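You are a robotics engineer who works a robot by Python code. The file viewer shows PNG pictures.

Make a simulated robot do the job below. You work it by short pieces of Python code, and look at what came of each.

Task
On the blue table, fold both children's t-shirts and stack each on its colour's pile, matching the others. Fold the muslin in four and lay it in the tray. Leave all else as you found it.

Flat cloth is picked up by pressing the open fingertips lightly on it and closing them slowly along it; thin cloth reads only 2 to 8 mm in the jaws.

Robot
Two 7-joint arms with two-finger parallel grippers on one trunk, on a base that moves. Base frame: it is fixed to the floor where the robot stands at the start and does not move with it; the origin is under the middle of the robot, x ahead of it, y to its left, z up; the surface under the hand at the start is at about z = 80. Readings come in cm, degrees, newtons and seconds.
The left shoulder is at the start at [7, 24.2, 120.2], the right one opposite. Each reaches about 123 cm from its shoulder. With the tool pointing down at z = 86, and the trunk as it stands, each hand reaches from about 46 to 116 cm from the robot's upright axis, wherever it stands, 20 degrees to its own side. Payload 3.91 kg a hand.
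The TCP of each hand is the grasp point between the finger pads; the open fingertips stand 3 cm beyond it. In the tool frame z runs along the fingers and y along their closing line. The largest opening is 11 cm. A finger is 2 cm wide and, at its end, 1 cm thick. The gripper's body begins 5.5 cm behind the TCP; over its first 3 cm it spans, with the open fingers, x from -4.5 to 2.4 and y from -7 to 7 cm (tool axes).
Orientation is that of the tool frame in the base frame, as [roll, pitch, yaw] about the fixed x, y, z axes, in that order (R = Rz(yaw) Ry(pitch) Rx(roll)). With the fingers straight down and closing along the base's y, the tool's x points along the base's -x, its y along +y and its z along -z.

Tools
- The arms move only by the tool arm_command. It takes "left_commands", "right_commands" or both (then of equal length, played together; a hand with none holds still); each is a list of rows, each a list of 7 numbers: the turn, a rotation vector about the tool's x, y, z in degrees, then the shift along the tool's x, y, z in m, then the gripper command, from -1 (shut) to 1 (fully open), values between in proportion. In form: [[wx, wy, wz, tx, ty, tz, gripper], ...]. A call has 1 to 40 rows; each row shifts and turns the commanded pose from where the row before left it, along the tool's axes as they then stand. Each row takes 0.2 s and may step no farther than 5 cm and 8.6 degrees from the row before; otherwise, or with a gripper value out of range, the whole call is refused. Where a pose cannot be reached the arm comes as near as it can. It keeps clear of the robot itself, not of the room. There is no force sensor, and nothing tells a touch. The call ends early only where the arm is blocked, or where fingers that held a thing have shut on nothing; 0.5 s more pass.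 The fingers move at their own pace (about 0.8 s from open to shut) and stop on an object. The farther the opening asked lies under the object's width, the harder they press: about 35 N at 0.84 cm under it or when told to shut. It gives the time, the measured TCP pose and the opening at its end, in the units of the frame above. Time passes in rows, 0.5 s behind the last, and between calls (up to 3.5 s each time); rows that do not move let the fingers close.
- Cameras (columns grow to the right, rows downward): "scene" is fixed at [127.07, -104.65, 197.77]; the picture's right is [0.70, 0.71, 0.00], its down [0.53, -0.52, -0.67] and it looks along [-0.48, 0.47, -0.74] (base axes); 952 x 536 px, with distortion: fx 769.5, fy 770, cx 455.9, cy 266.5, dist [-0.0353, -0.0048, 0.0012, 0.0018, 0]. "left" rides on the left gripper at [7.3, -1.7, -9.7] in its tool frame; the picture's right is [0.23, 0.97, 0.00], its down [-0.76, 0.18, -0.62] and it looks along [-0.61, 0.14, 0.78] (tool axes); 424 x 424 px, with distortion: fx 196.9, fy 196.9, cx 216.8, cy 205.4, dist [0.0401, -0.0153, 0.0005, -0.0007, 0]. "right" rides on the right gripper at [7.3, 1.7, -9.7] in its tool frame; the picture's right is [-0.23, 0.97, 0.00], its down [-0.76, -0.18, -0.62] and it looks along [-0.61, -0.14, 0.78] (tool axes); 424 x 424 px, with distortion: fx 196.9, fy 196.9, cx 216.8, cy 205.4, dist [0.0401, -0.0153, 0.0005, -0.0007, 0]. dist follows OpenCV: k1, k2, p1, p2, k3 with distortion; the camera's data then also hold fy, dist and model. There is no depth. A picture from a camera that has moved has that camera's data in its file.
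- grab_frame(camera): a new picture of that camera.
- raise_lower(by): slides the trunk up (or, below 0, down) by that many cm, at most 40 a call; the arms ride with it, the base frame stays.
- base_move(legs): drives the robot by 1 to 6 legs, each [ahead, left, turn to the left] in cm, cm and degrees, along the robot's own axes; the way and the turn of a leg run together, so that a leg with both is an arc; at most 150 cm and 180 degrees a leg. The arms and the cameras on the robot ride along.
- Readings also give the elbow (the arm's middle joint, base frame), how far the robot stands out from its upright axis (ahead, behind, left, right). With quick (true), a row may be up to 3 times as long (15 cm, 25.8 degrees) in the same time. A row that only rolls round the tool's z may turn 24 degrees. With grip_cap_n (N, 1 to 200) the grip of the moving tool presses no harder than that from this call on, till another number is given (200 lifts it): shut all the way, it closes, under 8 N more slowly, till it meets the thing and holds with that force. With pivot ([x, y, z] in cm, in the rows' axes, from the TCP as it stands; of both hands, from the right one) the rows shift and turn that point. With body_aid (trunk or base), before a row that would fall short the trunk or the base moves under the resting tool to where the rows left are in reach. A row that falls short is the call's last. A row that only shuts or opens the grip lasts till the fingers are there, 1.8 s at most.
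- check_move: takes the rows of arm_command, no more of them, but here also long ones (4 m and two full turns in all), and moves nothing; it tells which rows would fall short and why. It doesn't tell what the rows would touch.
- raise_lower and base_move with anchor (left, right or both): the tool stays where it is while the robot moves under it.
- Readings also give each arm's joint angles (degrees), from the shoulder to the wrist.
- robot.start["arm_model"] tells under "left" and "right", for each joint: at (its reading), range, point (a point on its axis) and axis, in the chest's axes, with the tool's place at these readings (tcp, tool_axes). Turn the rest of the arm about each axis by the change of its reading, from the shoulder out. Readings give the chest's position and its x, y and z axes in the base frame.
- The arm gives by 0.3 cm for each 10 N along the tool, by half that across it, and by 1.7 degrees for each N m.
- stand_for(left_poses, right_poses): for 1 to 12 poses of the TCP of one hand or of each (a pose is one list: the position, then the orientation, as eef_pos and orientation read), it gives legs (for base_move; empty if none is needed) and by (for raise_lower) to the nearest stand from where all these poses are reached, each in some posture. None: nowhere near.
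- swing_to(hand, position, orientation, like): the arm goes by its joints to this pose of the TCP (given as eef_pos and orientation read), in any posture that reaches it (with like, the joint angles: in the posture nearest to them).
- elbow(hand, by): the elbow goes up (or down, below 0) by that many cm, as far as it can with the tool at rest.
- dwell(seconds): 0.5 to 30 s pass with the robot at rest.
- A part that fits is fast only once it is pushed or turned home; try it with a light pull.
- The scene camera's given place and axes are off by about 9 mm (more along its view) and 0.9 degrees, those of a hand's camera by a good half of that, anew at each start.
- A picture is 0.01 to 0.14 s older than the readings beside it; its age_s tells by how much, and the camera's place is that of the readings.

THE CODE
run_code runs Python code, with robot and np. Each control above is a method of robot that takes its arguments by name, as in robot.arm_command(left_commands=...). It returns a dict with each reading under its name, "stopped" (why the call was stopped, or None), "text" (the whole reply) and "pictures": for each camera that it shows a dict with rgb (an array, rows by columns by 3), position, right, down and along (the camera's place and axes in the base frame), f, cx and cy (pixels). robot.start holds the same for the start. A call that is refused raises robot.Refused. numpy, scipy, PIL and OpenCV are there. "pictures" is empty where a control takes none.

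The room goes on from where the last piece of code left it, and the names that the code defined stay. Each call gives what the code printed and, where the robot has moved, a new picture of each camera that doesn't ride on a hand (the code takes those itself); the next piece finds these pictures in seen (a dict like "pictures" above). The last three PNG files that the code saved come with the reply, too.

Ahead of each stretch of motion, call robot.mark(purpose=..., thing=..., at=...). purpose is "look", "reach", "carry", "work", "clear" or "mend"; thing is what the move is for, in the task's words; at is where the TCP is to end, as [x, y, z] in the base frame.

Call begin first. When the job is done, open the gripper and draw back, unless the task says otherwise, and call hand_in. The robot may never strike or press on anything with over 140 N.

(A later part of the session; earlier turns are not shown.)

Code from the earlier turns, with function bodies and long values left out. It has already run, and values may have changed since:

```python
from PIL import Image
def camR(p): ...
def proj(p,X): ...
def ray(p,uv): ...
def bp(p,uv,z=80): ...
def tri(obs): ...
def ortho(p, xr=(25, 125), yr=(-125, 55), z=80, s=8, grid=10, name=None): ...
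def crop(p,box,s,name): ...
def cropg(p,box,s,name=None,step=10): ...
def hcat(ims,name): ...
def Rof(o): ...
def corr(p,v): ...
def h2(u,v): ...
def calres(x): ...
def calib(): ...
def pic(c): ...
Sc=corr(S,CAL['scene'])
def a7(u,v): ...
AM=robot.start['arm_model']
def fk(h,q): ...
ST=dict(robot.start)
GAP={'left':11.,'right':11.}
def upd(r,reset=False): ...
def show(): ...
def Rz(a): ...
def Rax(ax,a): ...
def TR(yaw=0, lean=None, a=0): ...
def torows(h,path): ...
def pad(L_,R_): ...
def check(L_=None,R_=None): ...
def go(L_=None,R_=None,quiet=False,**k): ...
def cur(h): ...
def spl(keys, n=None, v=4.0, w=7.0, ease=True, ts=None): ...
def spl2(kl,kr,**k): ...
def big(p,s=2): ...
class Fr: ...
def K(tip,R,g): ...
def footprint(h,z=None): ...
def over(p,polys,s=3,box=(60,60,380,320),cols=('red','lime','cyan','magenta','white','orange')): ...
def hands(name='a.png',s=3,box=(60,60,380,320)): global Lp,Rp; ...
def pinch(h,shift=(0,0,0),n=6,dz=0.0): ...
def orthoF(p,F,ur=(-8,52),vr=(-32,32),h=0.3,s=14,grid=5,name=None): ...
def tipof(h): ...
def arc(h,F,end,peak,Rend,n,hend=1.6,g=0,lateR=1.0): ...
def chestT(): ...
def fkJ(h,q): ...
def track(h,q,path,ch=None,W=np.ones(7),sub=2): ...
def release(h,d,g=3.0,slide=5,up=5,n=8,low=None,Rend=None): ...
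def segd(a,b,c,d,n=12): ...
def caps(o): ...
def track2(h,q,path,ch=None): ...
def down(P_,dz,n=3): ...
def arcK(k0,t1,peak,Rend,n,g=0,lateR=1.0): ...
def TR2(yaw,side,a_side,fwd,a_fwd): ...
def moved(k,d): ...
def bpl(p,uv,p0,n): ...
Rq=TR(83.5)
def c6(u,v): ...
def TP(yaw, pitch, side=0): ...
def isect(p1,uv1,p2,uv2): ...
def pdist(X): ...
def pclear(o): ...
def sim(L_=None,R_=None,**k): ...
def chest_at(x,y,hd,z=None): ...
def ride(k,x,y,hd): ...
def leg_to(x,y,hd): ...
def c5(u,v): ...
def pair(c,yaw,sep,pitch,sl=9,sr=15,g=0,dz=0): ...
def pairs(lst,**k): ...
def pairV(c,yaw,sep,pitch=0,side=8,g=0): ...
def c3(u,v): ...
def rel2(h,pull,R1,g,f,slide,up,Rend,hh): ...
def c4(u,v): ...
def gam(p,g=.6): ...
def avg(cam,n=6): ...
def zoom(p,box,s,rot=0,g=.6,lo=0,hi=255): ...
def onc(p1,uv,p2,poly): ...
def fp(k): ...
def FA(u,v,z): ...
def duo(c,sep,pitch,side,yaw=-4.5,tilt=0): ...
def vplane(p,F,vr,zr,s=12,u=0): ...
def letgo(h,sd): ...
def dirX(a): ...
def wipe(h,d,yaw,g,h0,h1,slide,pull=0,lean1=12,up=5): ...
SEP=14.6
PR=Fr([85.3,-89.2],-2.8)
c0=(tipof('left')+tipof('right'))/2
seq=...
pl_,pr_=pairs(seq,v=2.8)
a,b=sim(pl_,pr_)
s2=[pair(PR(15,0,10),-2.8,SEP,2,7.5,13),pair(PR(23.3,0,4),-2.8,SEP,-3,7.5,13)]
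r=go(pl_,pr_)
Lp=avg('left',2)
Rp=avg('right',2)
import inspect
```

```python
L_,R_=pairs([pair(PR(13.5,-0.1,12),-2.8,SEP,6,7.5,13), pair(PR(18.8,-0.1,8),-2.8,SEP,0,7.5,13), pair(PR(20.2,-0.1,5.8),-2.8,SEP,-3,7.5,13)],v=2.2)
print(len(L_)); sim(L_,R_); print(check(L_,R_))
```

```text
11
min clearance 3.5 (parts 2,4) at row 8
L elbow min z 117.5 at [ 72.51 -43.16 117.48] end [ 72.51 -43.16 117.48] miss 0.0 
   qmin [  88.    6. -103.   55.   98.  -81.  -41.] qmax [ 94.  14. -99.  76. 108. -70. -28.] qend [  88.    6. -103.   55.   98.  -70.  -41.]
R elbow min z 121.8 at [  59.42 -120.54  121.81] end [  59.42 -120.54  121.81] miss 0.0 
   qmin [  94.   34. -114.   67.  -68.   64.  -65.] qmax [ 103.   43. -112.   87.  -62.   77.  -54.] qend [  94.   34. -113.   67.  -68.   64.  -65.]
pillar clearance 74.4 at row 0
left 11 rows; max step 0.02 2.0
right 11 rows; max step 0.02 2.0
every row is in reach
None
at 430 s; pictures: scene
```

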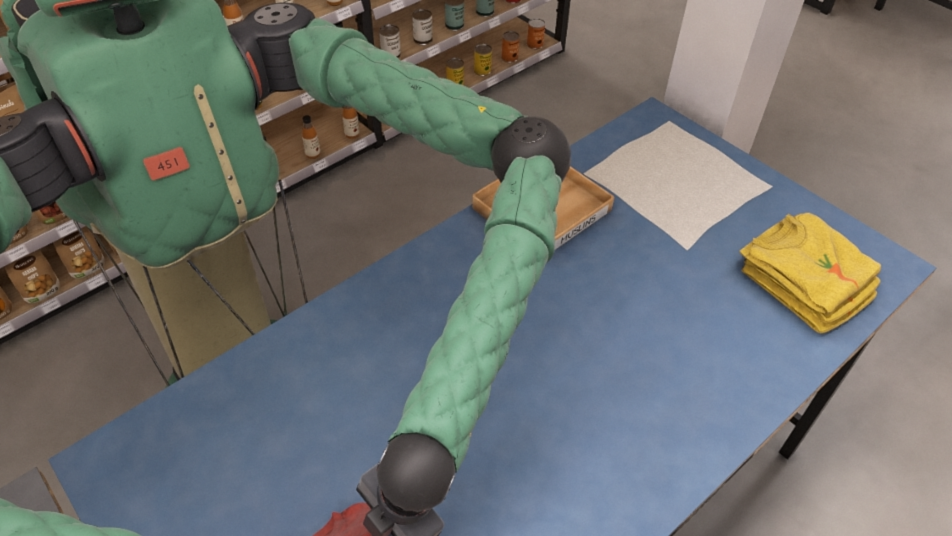

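```python
robot.mark(purpose="carry",thing="red t-shirt to the red pile",at=[float(x) for x in PR(20.2,0,8.8)])
go(L_,R_)
Lp=pic('left');Rp=pic('right')
hcat([big(Lp['rgb'],2) if False else Image.fromarray(Lp['rgb']).resize((848,848),Image.BICUBIC),Image.fromarray(Rp['rgb']).resize((848,848),Image.BICUBIC)],'h.png')
hcat([orthoF(Lp,PR,(-12,30),(-18,18),4.5,18),orthoF(Rp,PR,(-12,30),(-18,18),4.5,18)],'o.png')
```

```text
left [105.85, -82.82, 88.67] [177.1, 7.1, 86.7] err [ 0.16 -0.22 -0.1 ] [ 0.4   0.1  -0.12] gap 0.68 
   q [88.1, 7.1, -101.8, 57.5, 96.8, -71.0, -39.3] elb [72.2, -42.41, 118.0]
right [105.05, -98.46, 88.48] [177.1, -13.5, 88.0] err [ 0.12 -0.22 -0.24] [0.52 0.16 0.15] gap 0.84 
   q [93.9, 35.0, -112.1, 68.9, -68.5, 63.5, -64.4] elb [58.6, -121.4, 122.3]
t 432.9 base [9.27, -64.5, -4.1] chest [10.7, -65.5, 120.47] stopped None
at 434 s; pictures: scene, h.png, o.png
```

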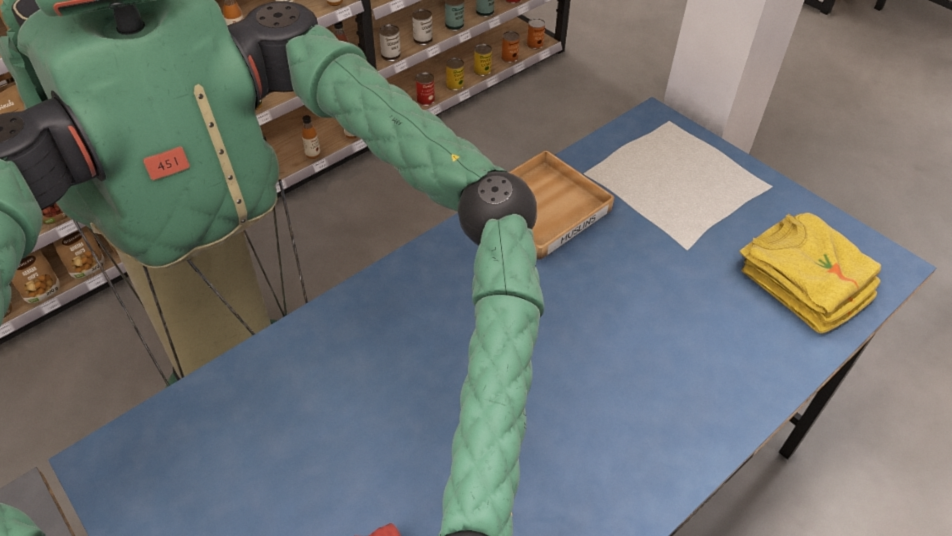

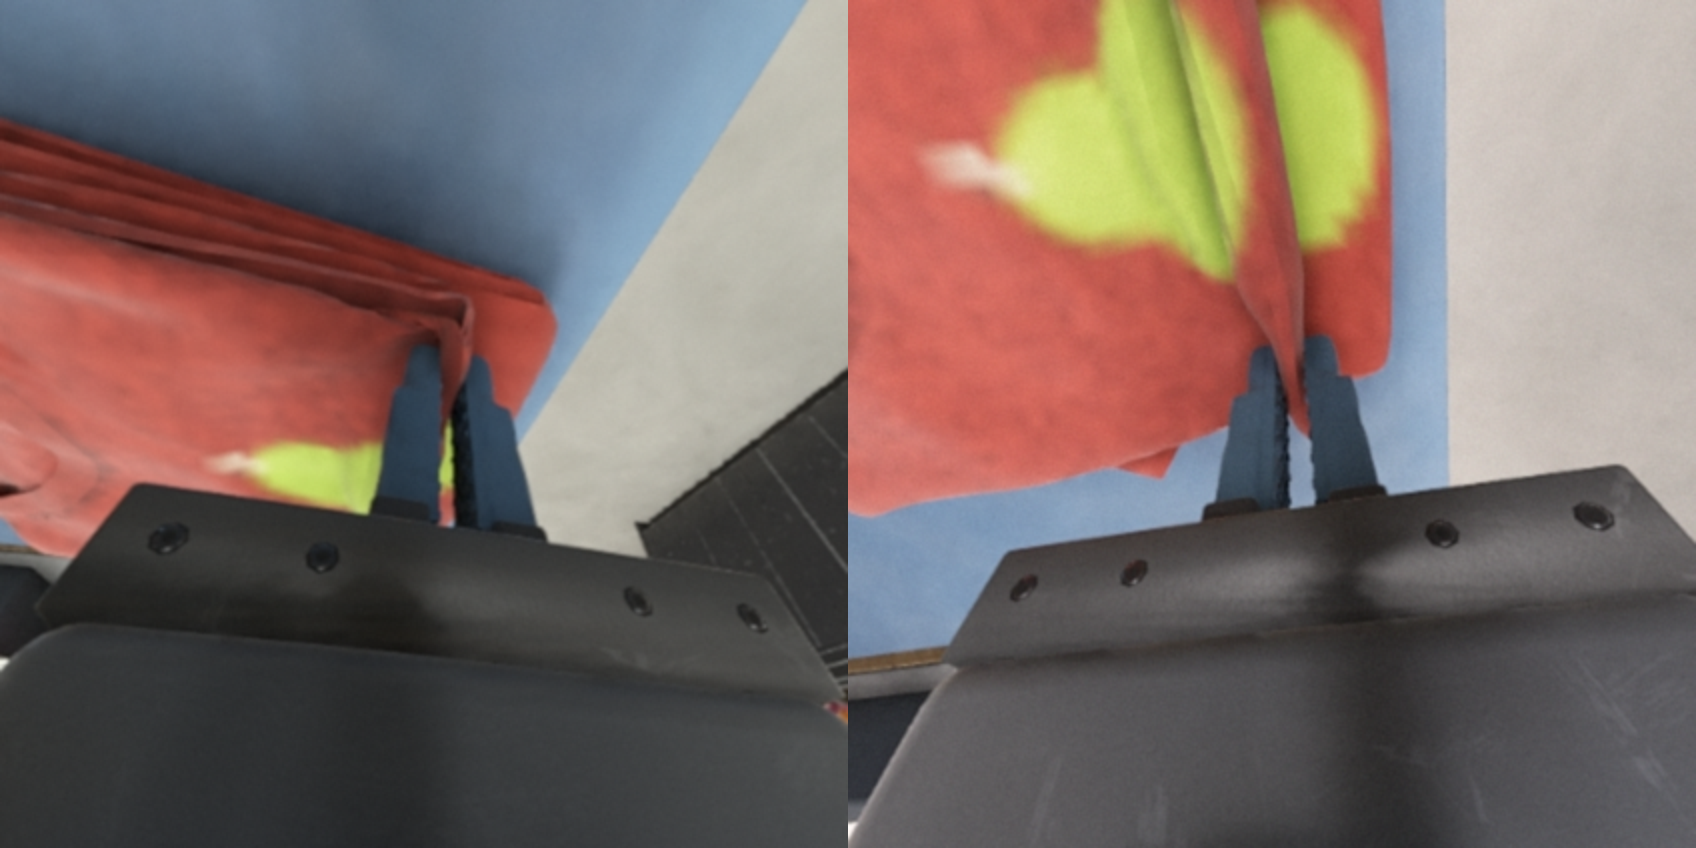

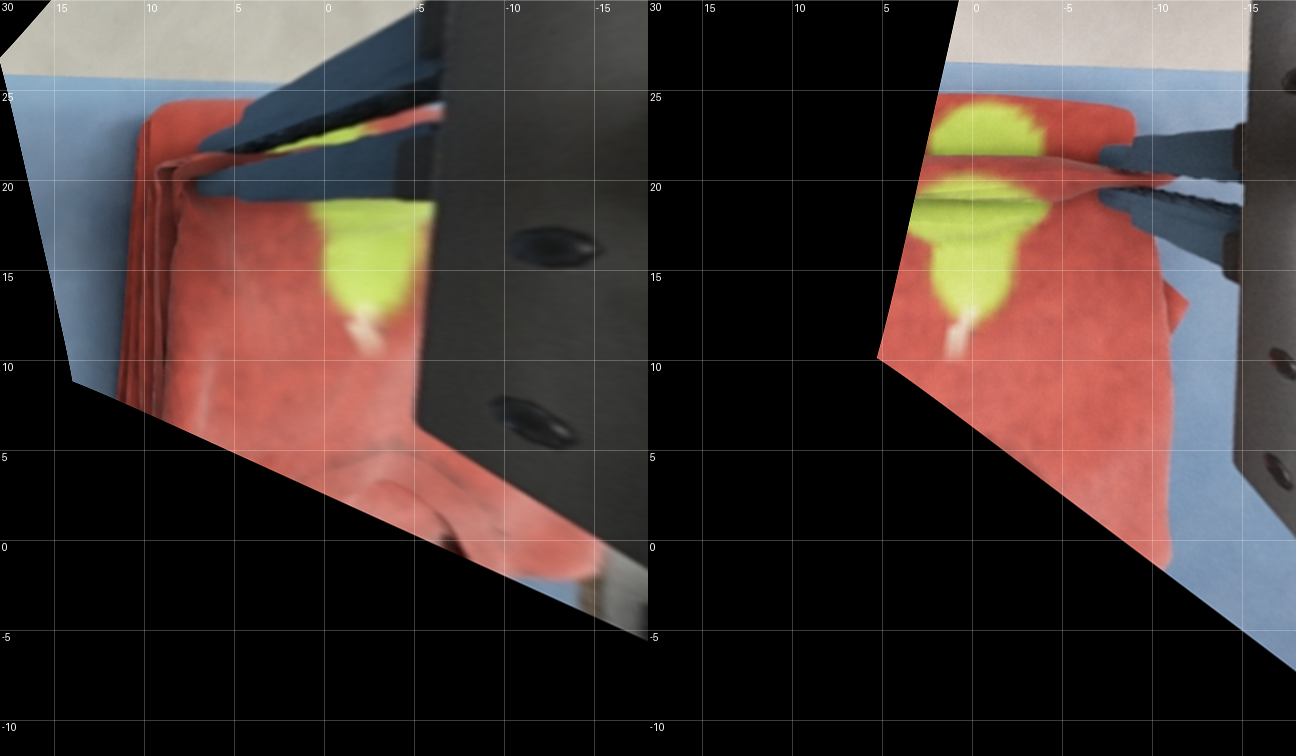

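```python
print(PR.inv(Lp['position']),PR.inv(Rp['position']))
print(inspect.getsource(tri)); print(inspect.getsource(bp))
for name,a,b in [('stem tip',(214/2,466/2),((922-848)/2,156/2)),('pear top',(249/2,462/2),((997-848)/2,178/2))]:
    x=tri(Lp,a,Rp,b); print(name,x)
Lq=avg('left',4); Rq=avg('right',4)
hcat([Image.fromarray(Lq['rgb'][200:300,0:150]).resize((900,600),Image.BICUBIC),Image.fromarray(Rq['rgb'][190:290,0:150]).resize((900,600),Image.BICUBIC)],'z.png')
```

```text
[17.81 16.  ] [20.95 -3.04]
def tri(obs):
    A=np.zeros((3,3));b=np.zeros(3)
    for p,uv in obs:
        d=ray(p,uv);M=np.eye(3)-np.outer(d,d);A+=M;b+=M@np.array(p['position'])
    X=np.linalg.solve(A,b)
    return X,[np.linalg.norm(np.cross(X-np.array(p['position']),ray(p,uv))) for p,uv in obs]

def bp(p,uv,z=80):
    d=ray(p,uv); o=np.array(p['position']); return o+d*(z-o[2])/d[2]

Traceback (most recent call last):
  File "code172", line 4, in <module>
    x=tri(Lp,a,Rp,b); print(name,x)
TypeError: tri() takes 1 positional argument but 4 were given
at 434 s; pictures: none, as the robot has not moved
```

```python
for name,a,b in [('stem tip',(214/2,466/2),((922-848)/2,156/2)),('pear top',(249/2,462/2),((997-848)/2,178/2)),('collar R corner',(52/2,553/2),((865-848)/2,515/2))]:
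    x,e=tri([(Lp,a),(Rp,b)]); print(name,PR.inv(x),x[2]-80,e)
Lq=avg('left',4); Rq=avg('right',4)
hcat([Image.fromarray(Lq['rgb'][200:300,0:150]).resize((900,600),Image.BICUBIC),Image.fromarray(Rq['rgb'][190:290,0:150]).resize((900,600),Image.BICUBIC)],'z.png')
Sx=avg('scene',3); Image.fromarray(Sx['rgb'][490:536,330:450]).resize((1200,460),Image.BICUBIC).save('s.png')
```

```text
stem tip [11.86  0.67] 6.837941298748817 [np.float64(0.09050064376412431), np.float64(0.0905006437641249)]
pear top [12.96 -0.02] 5.929274426536608 [np.float64(0.031003005430737033), np.float64(0.031003005430721303)]
collar R corner [ 1.97 -9.89] 6.592327441228491 [np.float64(0.018175333894661704), np.float64(0.018175333894655674)]
at 443 s; pictures: z.png, s.png
```

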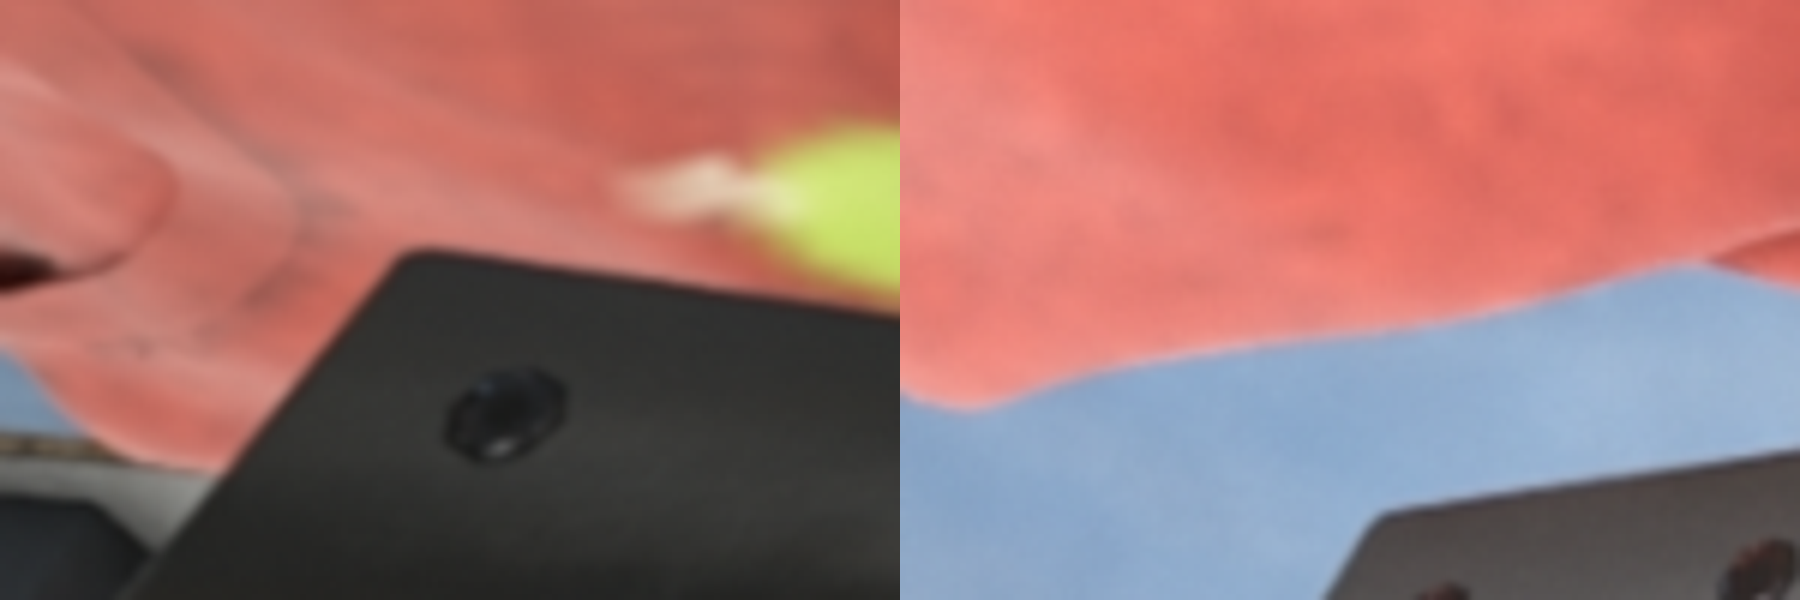

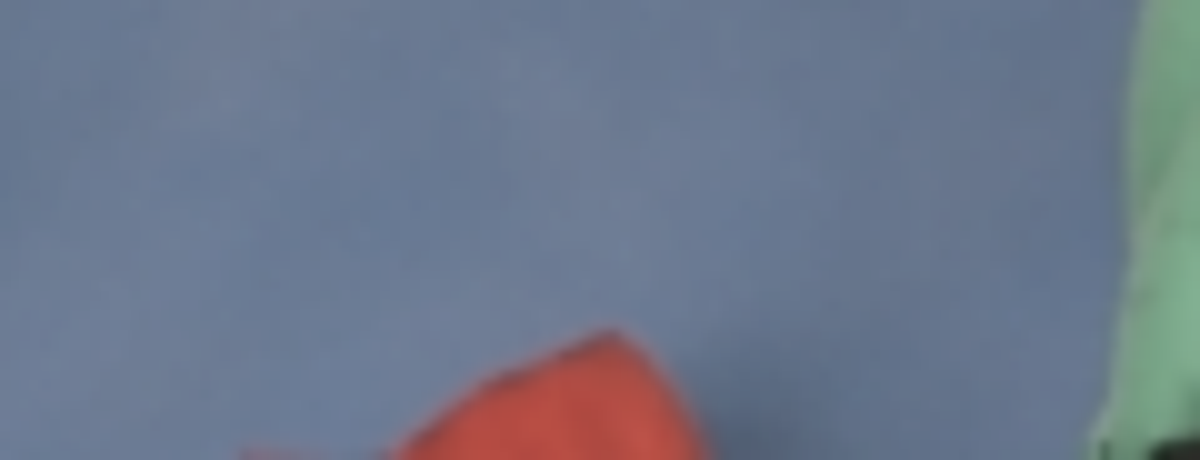

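```python
for uv in [(391.5,522.8),(378.5,528),(369.5,535),(354.5,535),(401,535)]:
    print(uv,[ (h,PR.inv(bp(Sx,uv,80+h))) for h in (3,4.5,6)])
Image.fromarray(Sc['rgb'][490:536,330:450]).resize((1200,460),Image.BICUBIC).save('s0.png')
hcat([orthoF(Lq,PR,(-8,28),(-14,14),6.2,22,grid=2),orthoF(Rq,PR,(-8,28),(-14,14),6.2,22,grid=2)],'o.png')
```

```text
(391.5, 522.8) [(3, array([ 0.23, 11.33])), (4.5, array([ 0.79, 11.01])), (6, array([ 1.34, 10.68]))]
(378.5, 528) [(3, array([-0.45,  9.33])), (4.5, array([0.11, 9.03])), (6, array([0.67, 8.73]))]
(369.5, 535) [(3, array([-0.5 ,  7.62])), (4.5, array([0.06, 7.34])), (6, array([0.62, 7.07]))]
(354.5, 535) [(3, array([-2.03,  5.91])), (4.5, array([-1.45,  5.66])), (6, array([-0.86,  5.4 ]))]
(401, 535) [(3, array([ 2.7, 11.2])), (4.5, array([ 3.22, 10.88])), (6, array([ 3.74, 10.55]))]
at 443 s; pictures: s0.png, o.png
```

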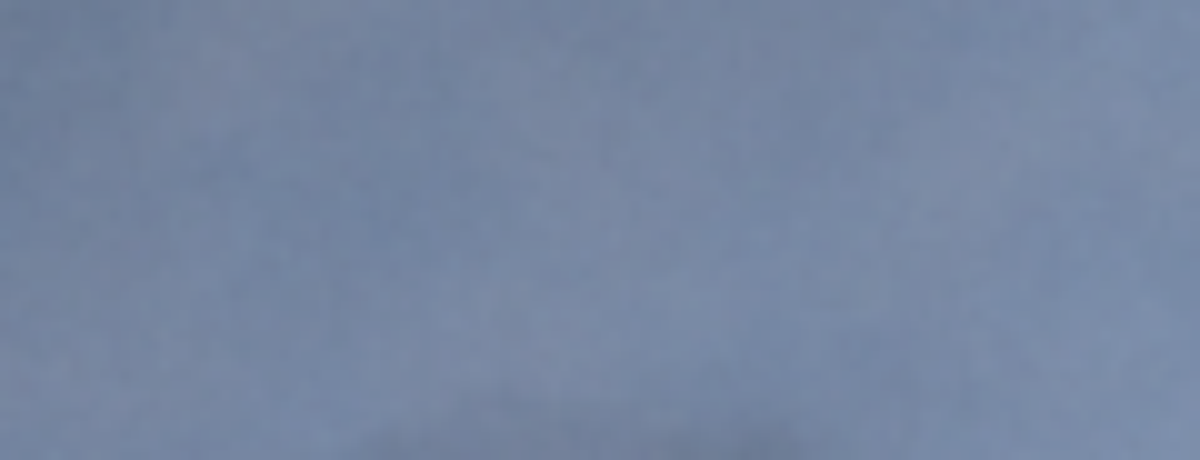

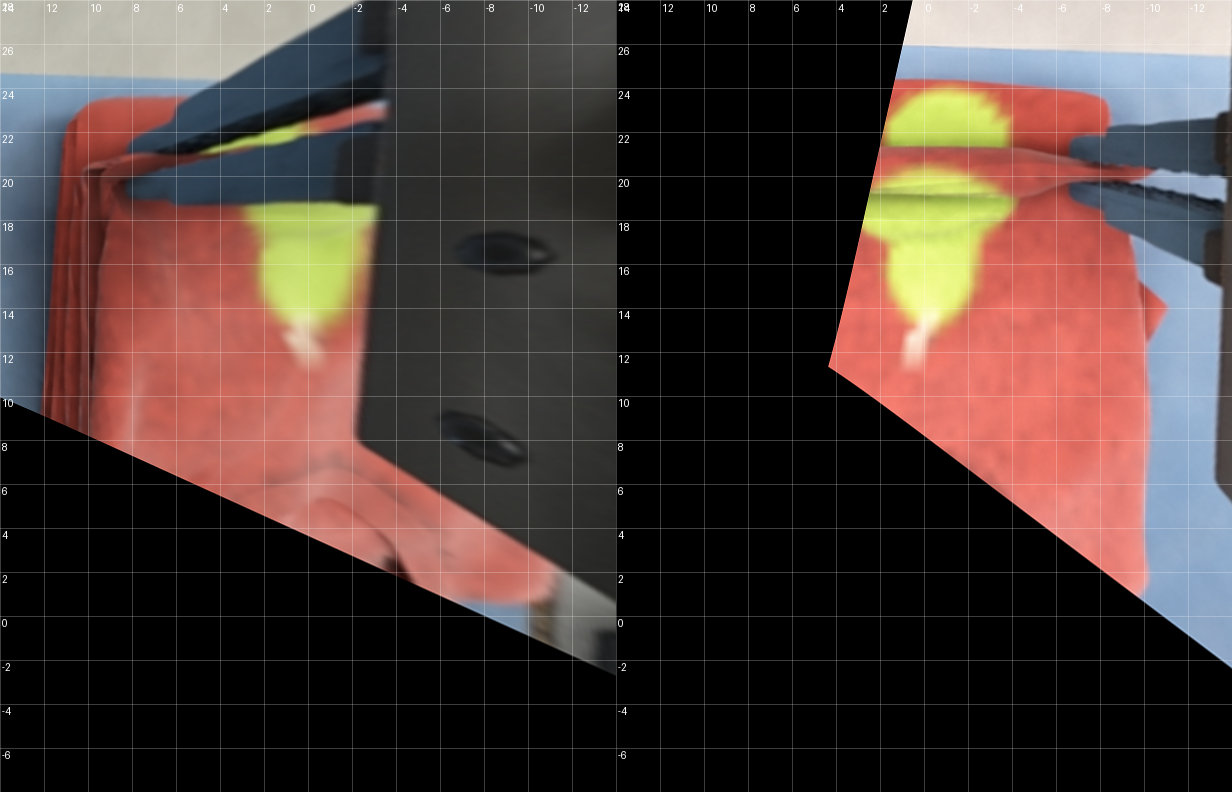

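```python
L_,R_=pairs([pair(PR(21.0,-0.1,5.3),-2.8,SEP,-3,7.5,13)],n=3)
go(L_,R_,quiet=True)
robot.mark(purpose="clear",thing="red t-shirt on the red pile",at=[float(x) for x in PR(19,0,21)])
g=4.6; du=(g-0.8)/2
a=[pair(PR(21.0+du*f,-0.1,5.3),-2.8,SEP,-3,7.5,13,g=0.8+(g-0.8)*f) for f in (0.35,0.7,1,1)]
kl=[a[-1][0]];kr=[a[-1][1]]
for c,pt in [(PR(21+du,-0.1,8.6),-3),(PR(21+du-0.5,-0.1,13),-1),(PR(19,-0.1,19),4)]:
    p_=pair(c,-2.8,SEP,pt,7.5,13,g=g); kl.append(p_[0]); kr.append(p_[1])
l2,r2=spl(kl,n=9),spl(kr,n=9)
L_=[x[0] for x in a]+l2; R_=[x[1] for x in a]+r2
sim(L_,R_)
go(L_,R_)
Lp=pic('left');Rp=pic('right')
hcat([Image.fromarray(Lp['rgb']).resize((848,848),Image.BICUBIC),Image.fromarray(Rp['rgb']).resize((848,848),Image.BICUBIC)],'h.png')
hcat([orthoF(Lp,PR,(-8,30),(-16,16),5.5,20,grid=2),orthoF(Rp,PR,(-8,30),(-16,16),5.5,20,grid=2)],'o.png')
```

```text
min clearance 3.5 (parts 2,4) at row 12
L elbow min z 116.4 at [ 72.13 -46.05 116.39] end [ 72.39 -43.42 123.6 ] miss 0.0 
   qmin [  86.    3. -102.   47.   98.  -83.  -46.] qmax [ 94.   6. -98.  54. 105. -71. -42.] qend [ 94.   6. -98.  54. 105. -83. -42.]
R elbow min z 120.6 at [  60.91 -118.07  120.58] end [  58.94 -120.25  127.79] miss 0.0 
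   qmin [  91.   31. -112.   60.  -68.   64.  -69.] qmax [ 100.   34. -110.   66.  -63.   78.  -64.] qend [ 100.   34. -110.   66.  -63.   78.  -64.]
pillar clearance 81.7 at row 12
left [105.0, -82.87, 101.78] [-176.1, 7.1, 87.8] err [ 0.14 -0.31 -0.19] [ 0.38 -0.15  0.09] gap 4.58 
   q [94.8, 7.2, -98.1, 56.8, 105.2, -82.7, -39.9] elb [72.1, -42.4, 124.6]
right [104.19, -98.47, 101.66] [-175.9, -13.3, 86.3] err [ 0.1  -0.27 -0.26] [ 0.33 -0.03  0.02] gap 4.56 
   q [101.5, 35.0, -110.4, 68.5, -62.7, 77.5, -62.9] elb [57.9, -121.31, 128.5]
t 447.9 base [9.27, -64.51, -4.2] chest [10.81, -65.54, 120.48] stopped None
at 448 s; pictures: scene, h.png, o.png
```

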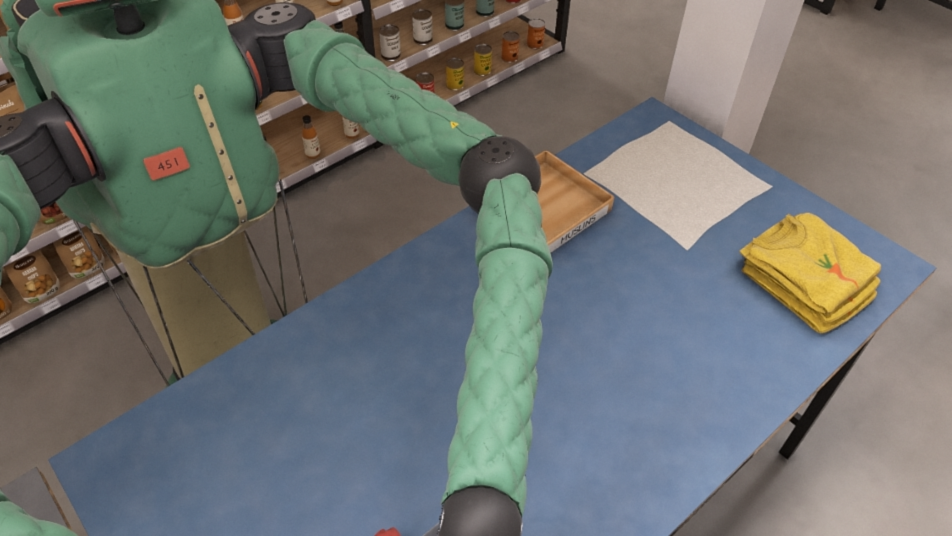

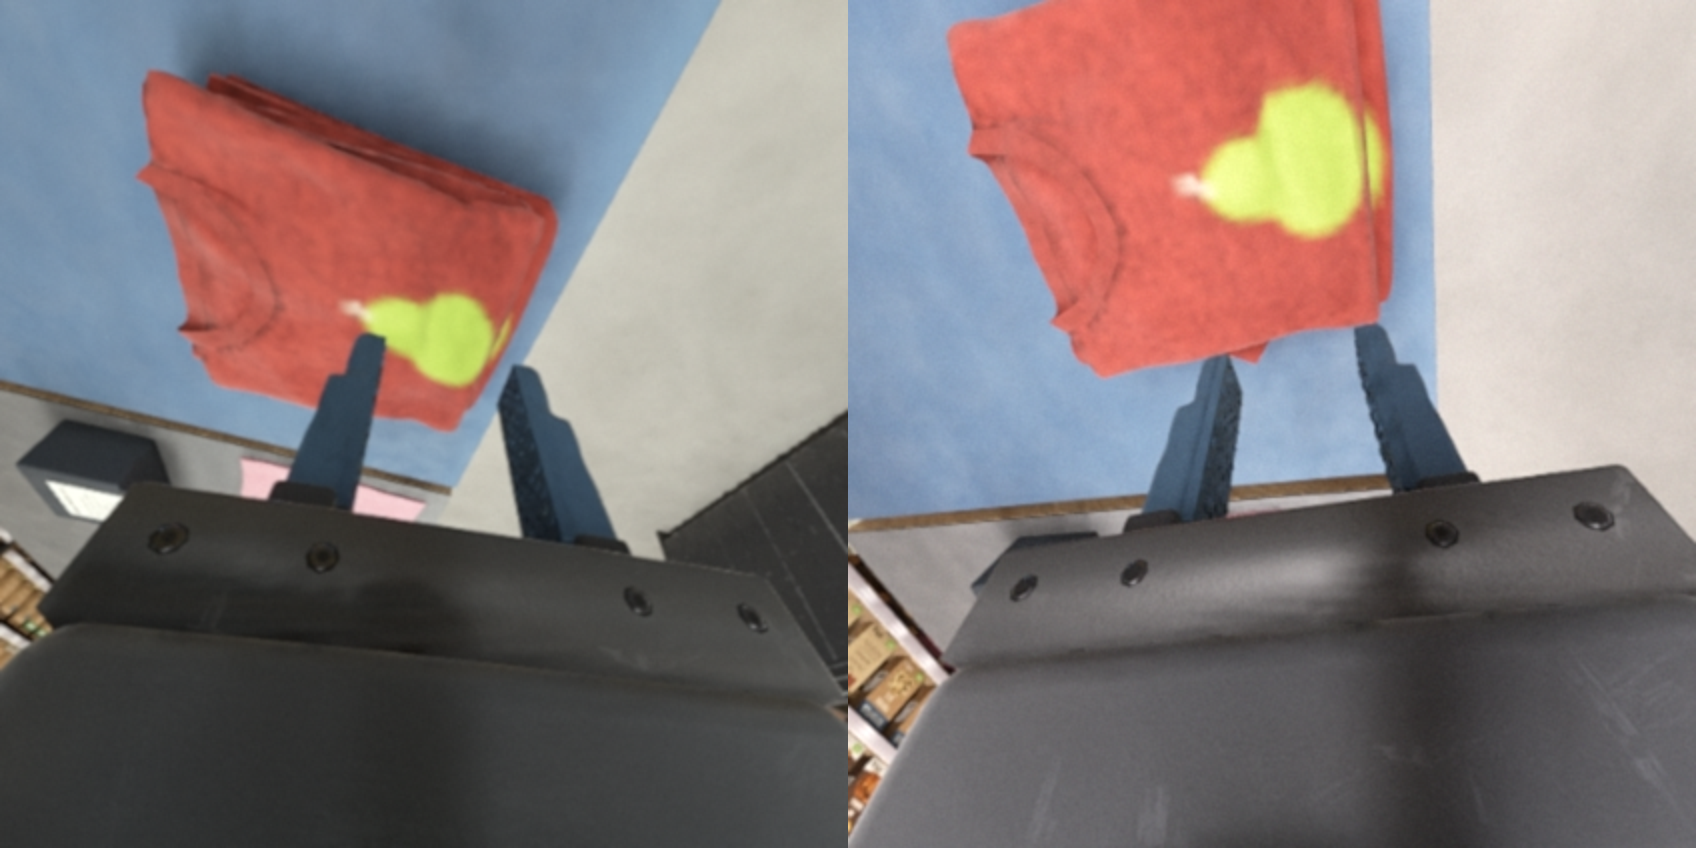

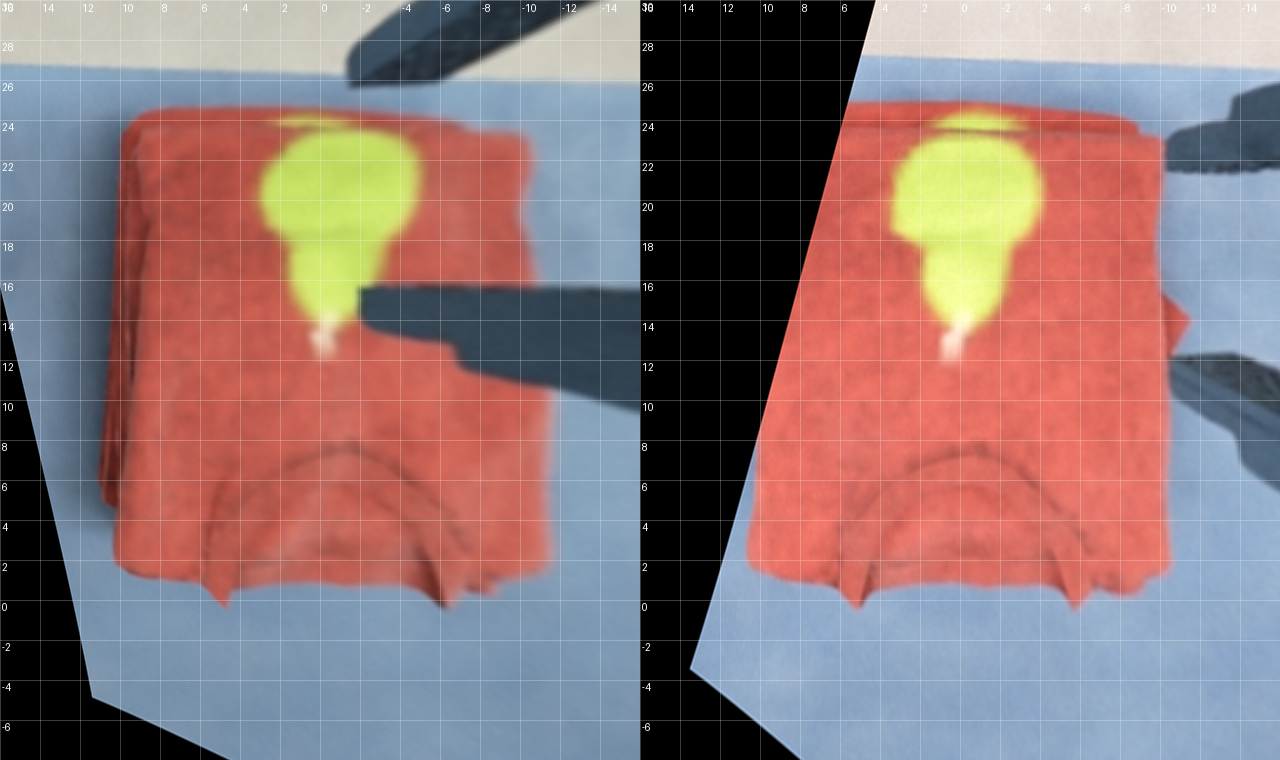

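```python
for h in('left','right'): print(h,[j['range'] for j in robot.start['arm_model'][h]['joints']] if 'joints' in robot.start['arm_model'][h] else robot.start['arm_model'][h])
Sx=avg('scene',4)
F0=Fr((0,0),0)
hcat([orthoF(Sx,F0,(38,122),(-25,50),0.3,11),orthoF(Sc,F0,(38,122),(-25,50),0.3,11)],'o.png')
```

```text
left {'at': [62.92, 17.33, -48.09, 83.34, 56.66, -115.73, 48.25], 'range': [[-66.0, 170.0], [-23.0, 147.0], [-147.0, 147.0], [2.0, 144.0], [-164.0, 164.0], [-115.0, 115.0], [-172.0, 172.0]], 'point': [[5.92, 15.98, 0.08], [5.92, 24.65, 0.05], [19.77, 29.45, -6.89], [53.94, 38.04, -21.23], [66.34, 28.74, -15.87], [86.45, 6.01, -0.68], [86.55, 5.99, -6.17]], 'axis': [[0.0, -1.0, 0.0033], [0.4472, 0.0029, 0.8944], [-0.8539, -0.2964, 0.4279], [-0.1549, -0.6401, -0.7525], [-0.5925, 0.6696, -0.4477], [-0.7455, -0.6664, -0.01], [-0.0175, 0.0046, 0.9998]], 'slides': [False, False, False, False, False, False, False], 'tcp': [86.79, 5.93, -19.67], 'tool_axes': [[-0.9998, -0.0008, -0.0175], [-0.0007, 1.0, -0.0046], [0.0175, -0.0046, -0.9998]]}
right {'at': [38.34, 74.77, -32.83, 125.2, -96.56, 101.89, -136.64], 'range': [[-66.0, 170.0], [-23.0, 147.0], [-147.0, 147.0], [2.0, 144.0], [-164.0, 164.0], [-115.0, 115.0], [-172.0, 172.0]], 'point': [[5.92, -15.19, 0.18], [5.92, -23.85, 0.21], [8.59, -39.52, -3.06], [18.48, -75.54, -10.24], [32.39, -67.41, -7.19], [56.41, -44.55, 0.07], [56.51, -44.59, -5.43]], 'axis': [[0.0, -1.0, 0.0033], [-0.7788, -0.002, -0.6273], [0.1648, -0.9655, -0.2014], [-0.0865, -0.2176, 0.9722], [0.7079, 0.6733, 0.2136], [-0.6866, 0.7269, -0.0159], [0.0166, -0.0061, -0.9998]], 'slides': [False, False, False, False, False, False, False], 'tcp': [56.73, -44.67, -18.93], 'tool_axes': [[-0.9999, -0.0003, -0.0166], [-0.0002, 1.0, -0.0061], [0.0166, -0.0061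, -0.9998]]}
at 448 s; pictures: o.png
```

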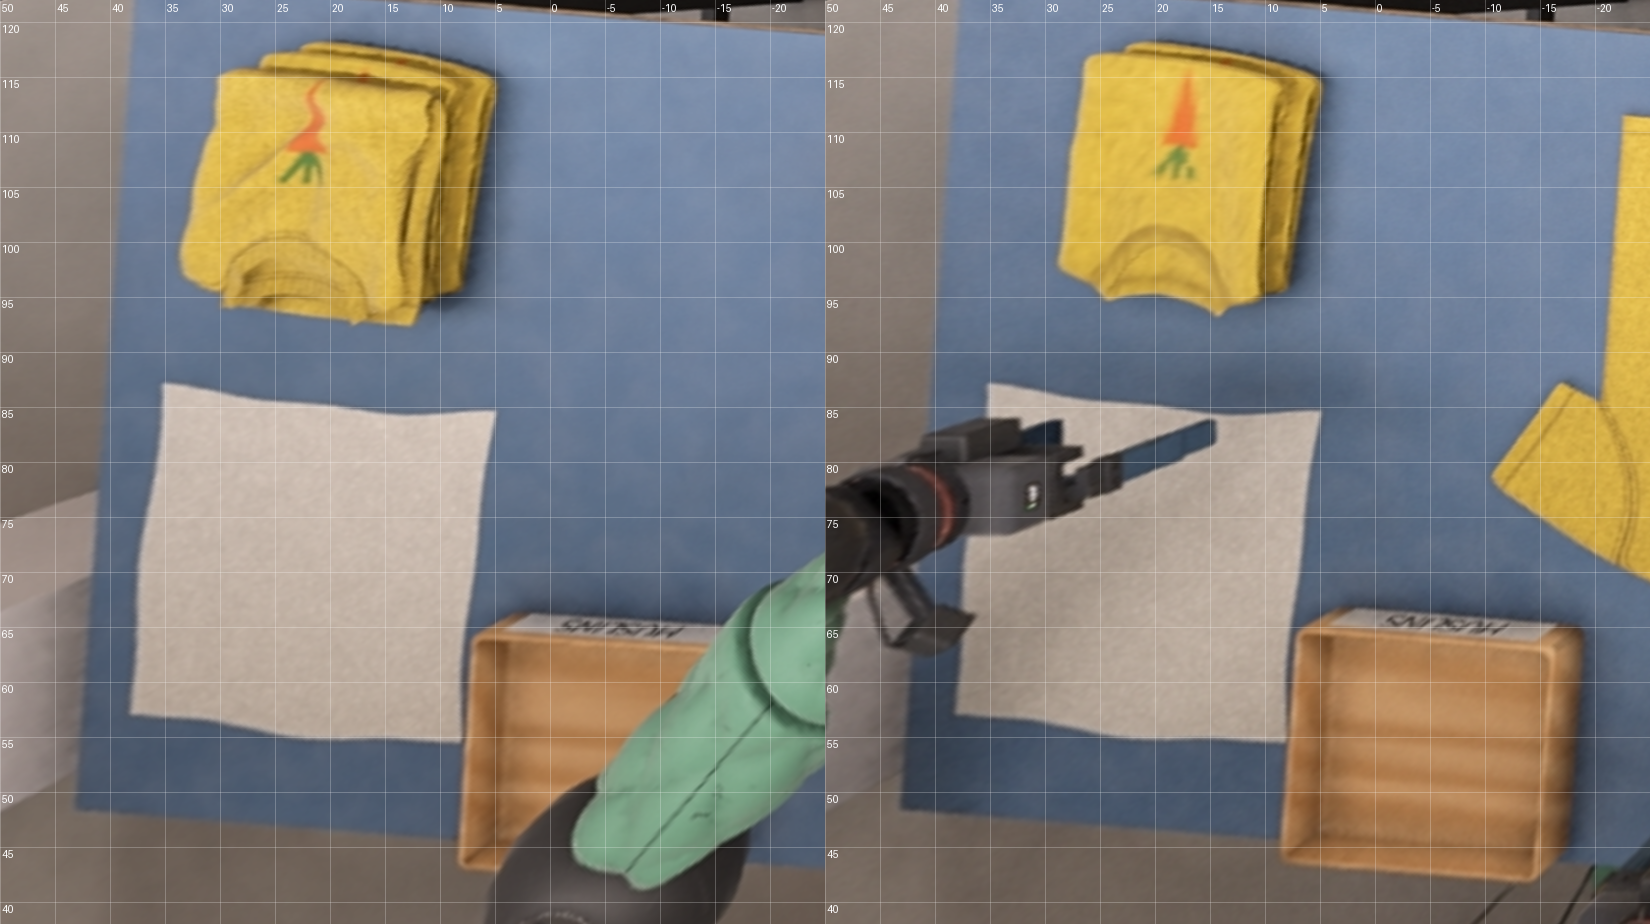

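```python
M=Fr((70.8,21.65),-5.5); T=Fr((55.5,-7.2),-4.5)
def plan(bx,by,hd,z=None):
    ya=-5.5
    l0,r0=ride(cur('left'),bx,by,hd),ride(cur('right'),bx,by,hd)
    seg={}
    kL=K(M(-13.5,13.5,0),TP(ya,-3,-18),3.5); kR=K(M(-13.5,-13.5,0),TP(ya,-3,-10),3.5)
    up=lambda k,d:(k[0]+[0,0,d],k[1],k[2])
    seg['reach1']=(spl([l0,up(kL,8),kL],n=20),spl([r0,up(kR,8),kR],n=20))
    a=arcK(kL,M(13,13.5,2),11,TP(ya,30,-10),16); b=arcK(kR,M(13,-13.5,2),11,TP(ya,30,-15),16)
    seg['fold1']=(a,b)
    p0=pair(M(7.5,13.5,0),84.5,12.8,3)
    seg['reach2']=(spl([a[-1],up(a[-1],8),up(p0[0],10),p0[0]],n=24),spl([b[-1],up(b[-1],12),up(p0[1],10),p0[1]],n=24))
    p1=pair(M(7.5,-13,2),84.5,12.8,-35)
    seg['fold2']=(arcK(p0[0],p1[0][0]+3*p1[0][1][:,2],11,p1[0][1],16),arcK(p0[1],p1[1][0]+3*p1[1][1][:,2],11,p1[1][1],16))
    p2=pair(M(7.5,-1.5,0),84.5,12.8,3)
    seg['reach3']=tuple(spl([p1[i],up(p1[i],8),up(p2[i],8),p2[i]],n=14) for i in(0,1))
    p3=pair(M(7.5,-4,20),84.5,12.8,0); p4=pair(T(0,-5,17),85.5,12.8,0); p5=pair(T(0,5,2),85.5,12.8,0)
    seg['carry']=tuple(spl([p2[i],p3[i],p4[i],p5[i]],n=24) for i in(0,1))
    return seg
def score(bx,by,hd,z=None,verbose=False,seg=None):
    seg=seg or plan(bx,by,hd); ch=chest_at(bx,by,hd,z)
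    ql=np.array(ST['left_joints'] if 'left_joints' in ST else QL); qr=np.array(ST['right_joints'] if 'right_joints' in ST else QR)
    res=[]
    for nm,(L1,R1) in seg.items():
        a=track2('left',ql,L1,ch); b=track2('right',qr,R1,ch); ql=a[-1][0]; qr=b[-1][0]
        cl=min(min(segd(x[0],x[1],y[0],y[1])-x[2]-y[2] for x in caps(a[i][:4]) for y in caps(b[i][:4])) for i in range(0,len(a),2))
        pc=min(pclear(x) for x in a[::2])
        mg=[]
        for h,o in(('left',a),('right',b)):
            Q=np.array([x[0] for x in o]); rg=np.array(AM[h]['range']); m=np.minimum(Q-rg[:,0],rg[:,1]-Q).min(0); mg.append((int(np.argmin(m))+1,round(m.min())))
        ez=[round(min(x[1][3][2] for x in o)) for o in(a,b)]
        res.append((nm,round(cl,1),round(pc,1),mg,ez,round(max(x[4] for x in a+b),1)))
        if verbose: print(res[-1],ql.round(),qr.round(),a[-1][1][3].round(),b[-1][1][3].round())
    return res
print([k for k in ST])
```

```text
['stopped', 'text', 'time', 'left_eef_pos', 'left_orientation', 'left_finger_gap', 'left_joint angles', 'left_elbow', 'right_eef_pos', 'right_orientation', 'right_finger_gap', 'right_joint angles', 'right_elbow', 'trunk travel left (down, up)', 'robot x, y, heading', 'stands out', 'chest position', 'chest axes', 'pictures', 'arm_model', "left joints allow a turn about the tool's z of", "right joints allow a turn about the tool's z of", 'stopped in row 14 (left hand)', 'stopped in leg 1', 'left hand out of reach, approached as far as the arm can', 'right hand out of reach, approached as far as the arm can']
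at 448 s; pictures: none, as the robot has not moved
```

```python
QL=ST['left_joint angles']; QR=ST['right_joint angles']
print(ST['trunk travel left (down, up)'])
import time; t0=time.time()
for c in [(0,-25,25),(-5,-20,20),(5,-35,35),(0,-10,10),(-5,-30,35),(5,-20,30)]:
    print(c); score(*c,verbose=True)
print(time.time()-t0)
```

```text
0.0)) [  94.   48. -117.  104.   68.  -72.  -57.] [ 103.   15. -126.  111. -100.   49.   38.] [ 16.  50. 121.] [ 69. -33. 130.]
('fold1', np.float64(7.0), np.float64(2.2), [(4, -1), (3, 21)], [108, 116], np.float64(0.7)) [  80.   -8. -131.    1.  109. -103. -115.] [  87.   26. -107.   70.  -51.   68.  -25.] [ 48.  12. 108.] [ 71. -42. 116.]
('reach2', np.float64(0.5), np.float64(2.0), [(4, -69), (5, -3057)], [111, 89], np.float64(194.1)) [104. -14. -29. -65.  55. -48. -63.] [ -246.   -24.  -540. -1373. -3221.  -662.  3104.] [ 48.   7. 136.] [ 50.  -4. 137.]
('fold2', np.float64(2.6), np.float64(2.7), [(4, -88), (5, -6978)], [137, 81], np.float64(125.8)) [117. -37.  -2. -84. -41. -26.  38.] [-5683.  3635.   628. -1718. -7091.   670. -3539.] [ 44. -15. 143.] [ 70. -51. 110.]
('reach3', np.float64(2.6), np.float64(13.6), [(4, -89), (5, -6922)], [140, 113], np.float64(0.0)) [109.   8.  26. -76. -38. -33.   1.] [-5659.  3581.   535. -1754. -7001.   651. -3561.] [ 38.  29. 140.] [ 56.  -7. 127.]
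('carry', np.float64(-8.9), np.float64(14.6), [(4, -117), (5, -6830)], [141, 125], np.float64(0.0)) [ 124.  -15.   20. -112.  -74.   -8.   67.] [-5654.  3541.   491. -1692. -6934.   643. -3615.] [ 40.   6. 153.] [ 25.   9. 127.]
(-5, -20, 20)
('reach1', np.float64(3.5), np.float64(2.4), [(3, 30), (3, 21)], [121, 128], np.float64(0.0)) [  94.   47. -117.  103.   69.  -74.  -53.] [ 102.   17. -126.  109.  -97.   48.   28.] [ 18.  53. 121.] [ 64. -35. 129.]
('fold1', np.float64(7.0), np.float64(2.2), [(4, -11), (3, 22)], [107, 115], np.float64(2.7)) [  78.   -9. -120.   -7.   98. -105. -115.] [  86.   21. -107.   60.  -50.   74.  -32.] [ 46.  11. 107.] [ 64. -38. 115.]
('reach2', np.float64(0.5), np.float64(0.2), [(4, -17), (4, -14239)], [108, 111], np.float64(123.1)) [ 104.   31. -137.   80.  114.  -45.   10.] [ -8151.  -4395.   -854. -13964.   -370.  -8108.   3673.] [ 29.  45. 129.] [  2.  13. 126.]
('fold2', np.float64(-2.5), np.float64(0.7), [(3, 10), (4, -14094)], [130, 85], np.float64(106.2)) [ 108.    4. -137.   96.   78.  -70.   64.] [-10208.  -3761.  -1771. -13737.  -2516.  -7454.   1278.] [ 43.  24. 134.] [ 40. -10.  87.]
('reach3', np.float64(-8.2), np.float64(6.6), [(3, 10), (4, -13742)], [127, 89], np.float64(0.0)) [ 100.   29. -126.   90.   97.  -50.   32.] [-10185.  -3756.  -1737. -13697.  -2580.  -7463.   1294.] [ 31.  44. 127.] [ 45.  -1. 106.]
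('carry', np.float64(-6.5), np.float64(6.6), [(3, 15), (4, -13780)], [127, 108], np.float64(0.0)) [ 110.   18. -132.  125.   75.  -49.   83.] [-10156.  -3734.  -1666. -13766.  -2626.  -7488.   1253.] [ 36.  36. 136.] [ 28.   9. 131.]
(5, -35, 35)
('reach1', np.float64(3.5), np.float64(2.4), [(2, 30), (3, 20)], [121, 128], np.float64(0.0)) [  93.   43. -115.   97.   70.  -69.  -69.] [ 104.   15. -127.  109.  -99.   49.   47.] [ 12.  41. 121.] [ 74. -30. 131.]
('fold1', np.float64(7.0), np.float64(2.2), [(4, -19), (3, 20)], [109, 117], np.float64(8.1)) [  87.    8. -112.   44.   89. -101.  -98.] [  87.   32. -108.   75.  -52.   62.  -17.] [ 40.  23. 116.] [ 79. -45. 117.]
('reach2', np.float64(-5.1), np.float64(2.0), [(4, -134), (5, -3575)], [102, 90], np.float64(93.2)) [  93.   29. -118.   72.  106.  -57.   -3.] [ 459.  373. -120. -646. 3735.  -65. 1525.] [ 24.  36. 121.] [ 74. -28. 127.]
('fold2', np.float64(2.6), np.float64(2.7), [(3, 13), (5, -3563)], [122, 80], np.float64(11.8)) [ 107.    7. -134.  101.   68.  -69.   59.] [ 396.  376.  -21. -632. 3657.  -91. 1504.] [ 39.  22. 133.] [ 61. -43.  80.]
('reach3', np.float64(2.6), np.float64(12.8), [(3, 14), (5, -3488)], [125, 79], np.float64(0.0)) [  97.   27. -122.   88.   99.  -53.   17.] [ 421.  331.   43. -671. 3556. -109. 1475.] [ 26.  35. 125.] [47. -6. 99.]
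('carry', np.float64(-5.0), np.float64(12.8), [(4, 10), (5, -3385)], [125, 101], np.float64(0.0)) [ 108.   25. -131.  128.   72.  -50.   66.] [ 488.  347.  187. -611. 3450.  -30. 1466.] [ 26.  33. 133.] [ 54. -16. 150.]
(0, -10, 10)
('reach1', np.float64(3.6), np.float64(-3.7), [(4, 22), (3, 22)], [121, 128], np.float64(0.0)) [  95.   58. -120.  119.   65.  -78.  -38.] [ 102.   15. -125.  117. -103.   49.   31.] [ 26.  64. 121.] [ 65. -35. 129.]
('fold1', np.float64(7.0), np.float64(-6.0), [(6, 15), (3, 23)], [118, 116], np.float64(0.0)) [  89.   24. -115.   56.  102. -100.  -78.] [  87.   20. -108.   70.  -51.   72.  -32.] [ 50.  42. 118.] [ 65. -39. 116.]
('reach2', np.float64(-10.2), np.float64(-7.9), [(6, 15), (4, -112)], [119, 111], np.float64(51.5)) [ 104.   49. -131.  100.   92.  -50.   33.] [  79.  -27.  -96.    6.  -81.   92. -131.] [ 33.  59. 127.] [ 52.   2. 111.]
('fold2', np.float64(-2.1), np.float64(-5.3), [(3, 12), (4, -67)], [128, 111], np.float64(1.9)) [ 107.   11. -135.  106.   78.  -78.   77.] [ 106.   -4.   12.  -65. -143.   49. -189.] [ 53.  31. 134.] [ 61. -21. 139.]
('reach3', np.float64(2.6), np.float64(-2.9), [(3, 13), (4, -70)], [128, 129], np.float64(0.0)) [ 103.   39. -128.  107.   85.  -50.   52.] [  96.  -28.  -11.  -37. -158.   74. -148.] [ 40.  54. 128.] [ 53.   1. 129.]
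('carry', np.float64(2.6), np.float64(-2.9), [(4, 11), (4, -105)], [128, 130], np.float64(0.0)) [ 108.   19. -131.  133.   68.  -55.  103.] [ 121.  -21.    4.  -93. -157.   41. -166.] [ 50.  38. 134.] [ 50.  -7. 150.]
(-5, -30, 35)
('reach1', np.float64(3.5), np.float64(2.2), [(2, 30), (3, 20)], [121, 128], np.float64(0.0)) [  92.   31. -115.   87.   74.  -69.  -68.] [ 103.   25. -127.  107.  -98.   49.   34.] [ 13.  42. 121.] [ 67. -34. 129.]
('fold1', np.float64(-10.1), np.float64(2.2), [(1, -1394), (3, 20)], [111, 116], np.float64(136.7)) [-1243.  -449.  -741. -1308.    53.   276.  -209.] [  87.   33. -108.   64.  -48.   69.  -28.] [ 16. -52. 119.] [ 69. -41. 116.]
('reach2', np.float64(-8.3), np.float64(-2.7), [(1, -2454), (4, -3851)], [67, 98], np.float64(208.6)) [-1702.  -372. -1091. -1122.  -875.  -307.   856.] [-3175.    -5. -1105.  3995. -1591. -1694.  -478.] [ 37.  14. 132.] [ 52. -12. 100.]
('fold2', np.float64(-9.9), np.float64(2.7), [(1, -1635), (4, -4053)], [131, 83], np.float64(142.4)) [-1695.  -416. -1113. -1150.  -881.  -331.   890.] [-3130.    -8.  -920.  4037.  -640. -1741.  -923.] [ 36. -28. 131.] [ 54. -11. 136.]
('reach3', np.float64(-10.7), np.float64(16.2), [(1, -1629), (4, -3896)], [132, 122], np.float64(0.0)) [-1695.  -385. -1095. -1138.  -862.  -315.   855.] [-3145.    -0.  -880.  3996.  -732. -1727.  -850.] [ 39.   1. 136.] [ 59. -14. 122.]
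('carry', np.float64(-3.1), np.float64(16.2), [(1, -1628), (4, -3932)], [135, 122], np.float64(0.0)) [-1671.  -409. -1083. -1180.  -823.  -329.   831.] [-3125.    28.  -866.  4064.  -772. -1755.  -818.] [ 32. -25. 146.] [ 66. -39. 138.]
(5, -20, 30)
('reach1', np.float64(3.5), np.float64(0.9), [(3, 29), (4, 18)], [122, 128], np.float64(0.0)) [  94.   43. -118.  110.   67.  -74.  -51.] [ 102.   24. -127.  123. -109.   53.   49.] [ 19.  55. 122.] [ 77. -30. 129.]
('fold1', np.float64(7.0), np.float64(0.7), [(6, 15), (3, 21)], [116, 119], np.float64(0.0)) [  87.    0. -119.   38.  101. -100.  -93.] [  90.   40. -112.   86.  -53.   61.  -20.] [ 48.  29. 116.] [ 78. -44. 119.]
('reach2', np.float64(0.5), np.float64(-1.6), [(3, 13), (2, 24)], [117, 113], np.float64(0.0)) [ 104.   27. -134.   89.  107.  -45.   16.] [  84.    1. -106.   38.  -68.   83. -110.] [ 30.  48. 130.] [ 69.  -9. 113.]
('fold2', np.float64(2.6), np.float64(-0.9), [(3, 10), (2, 25)], [131, 113], np.float64(0.0)) [ 111.   -5. -137.  104.   78.  -68.   71.] [  80.   49.  -99.   97.  -73.   44. -114.] [ 47.  24. 137.] [ 76. -52. 113.]
('reach3', np.float64(2.6), np.float64(4.6), [(3, 10), (6, 35)], [130, 114], np.float64(0.0)) [ 103.   22. -129.   99.   95.  -46.   37.] [  88.   21. -108.   70.  -71.   76. -100.] [ 34.  45. 130.] [ 77. -26. 117.]
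('carry', np.float64(2.6), np.float64(4.6), [(4, 11), (4, 13)], [130, 117], np.float64(0.0)) [ 113.    7. -134.  131.   69.  -45.   93.] [  92.   46. -113.  120.  -85.   66.  -76.] [ 41.  33. 139.] [ 77. -49. 120.]
2.5751988887786865
at 448 s; pictures: none, as the robot has not moved
```

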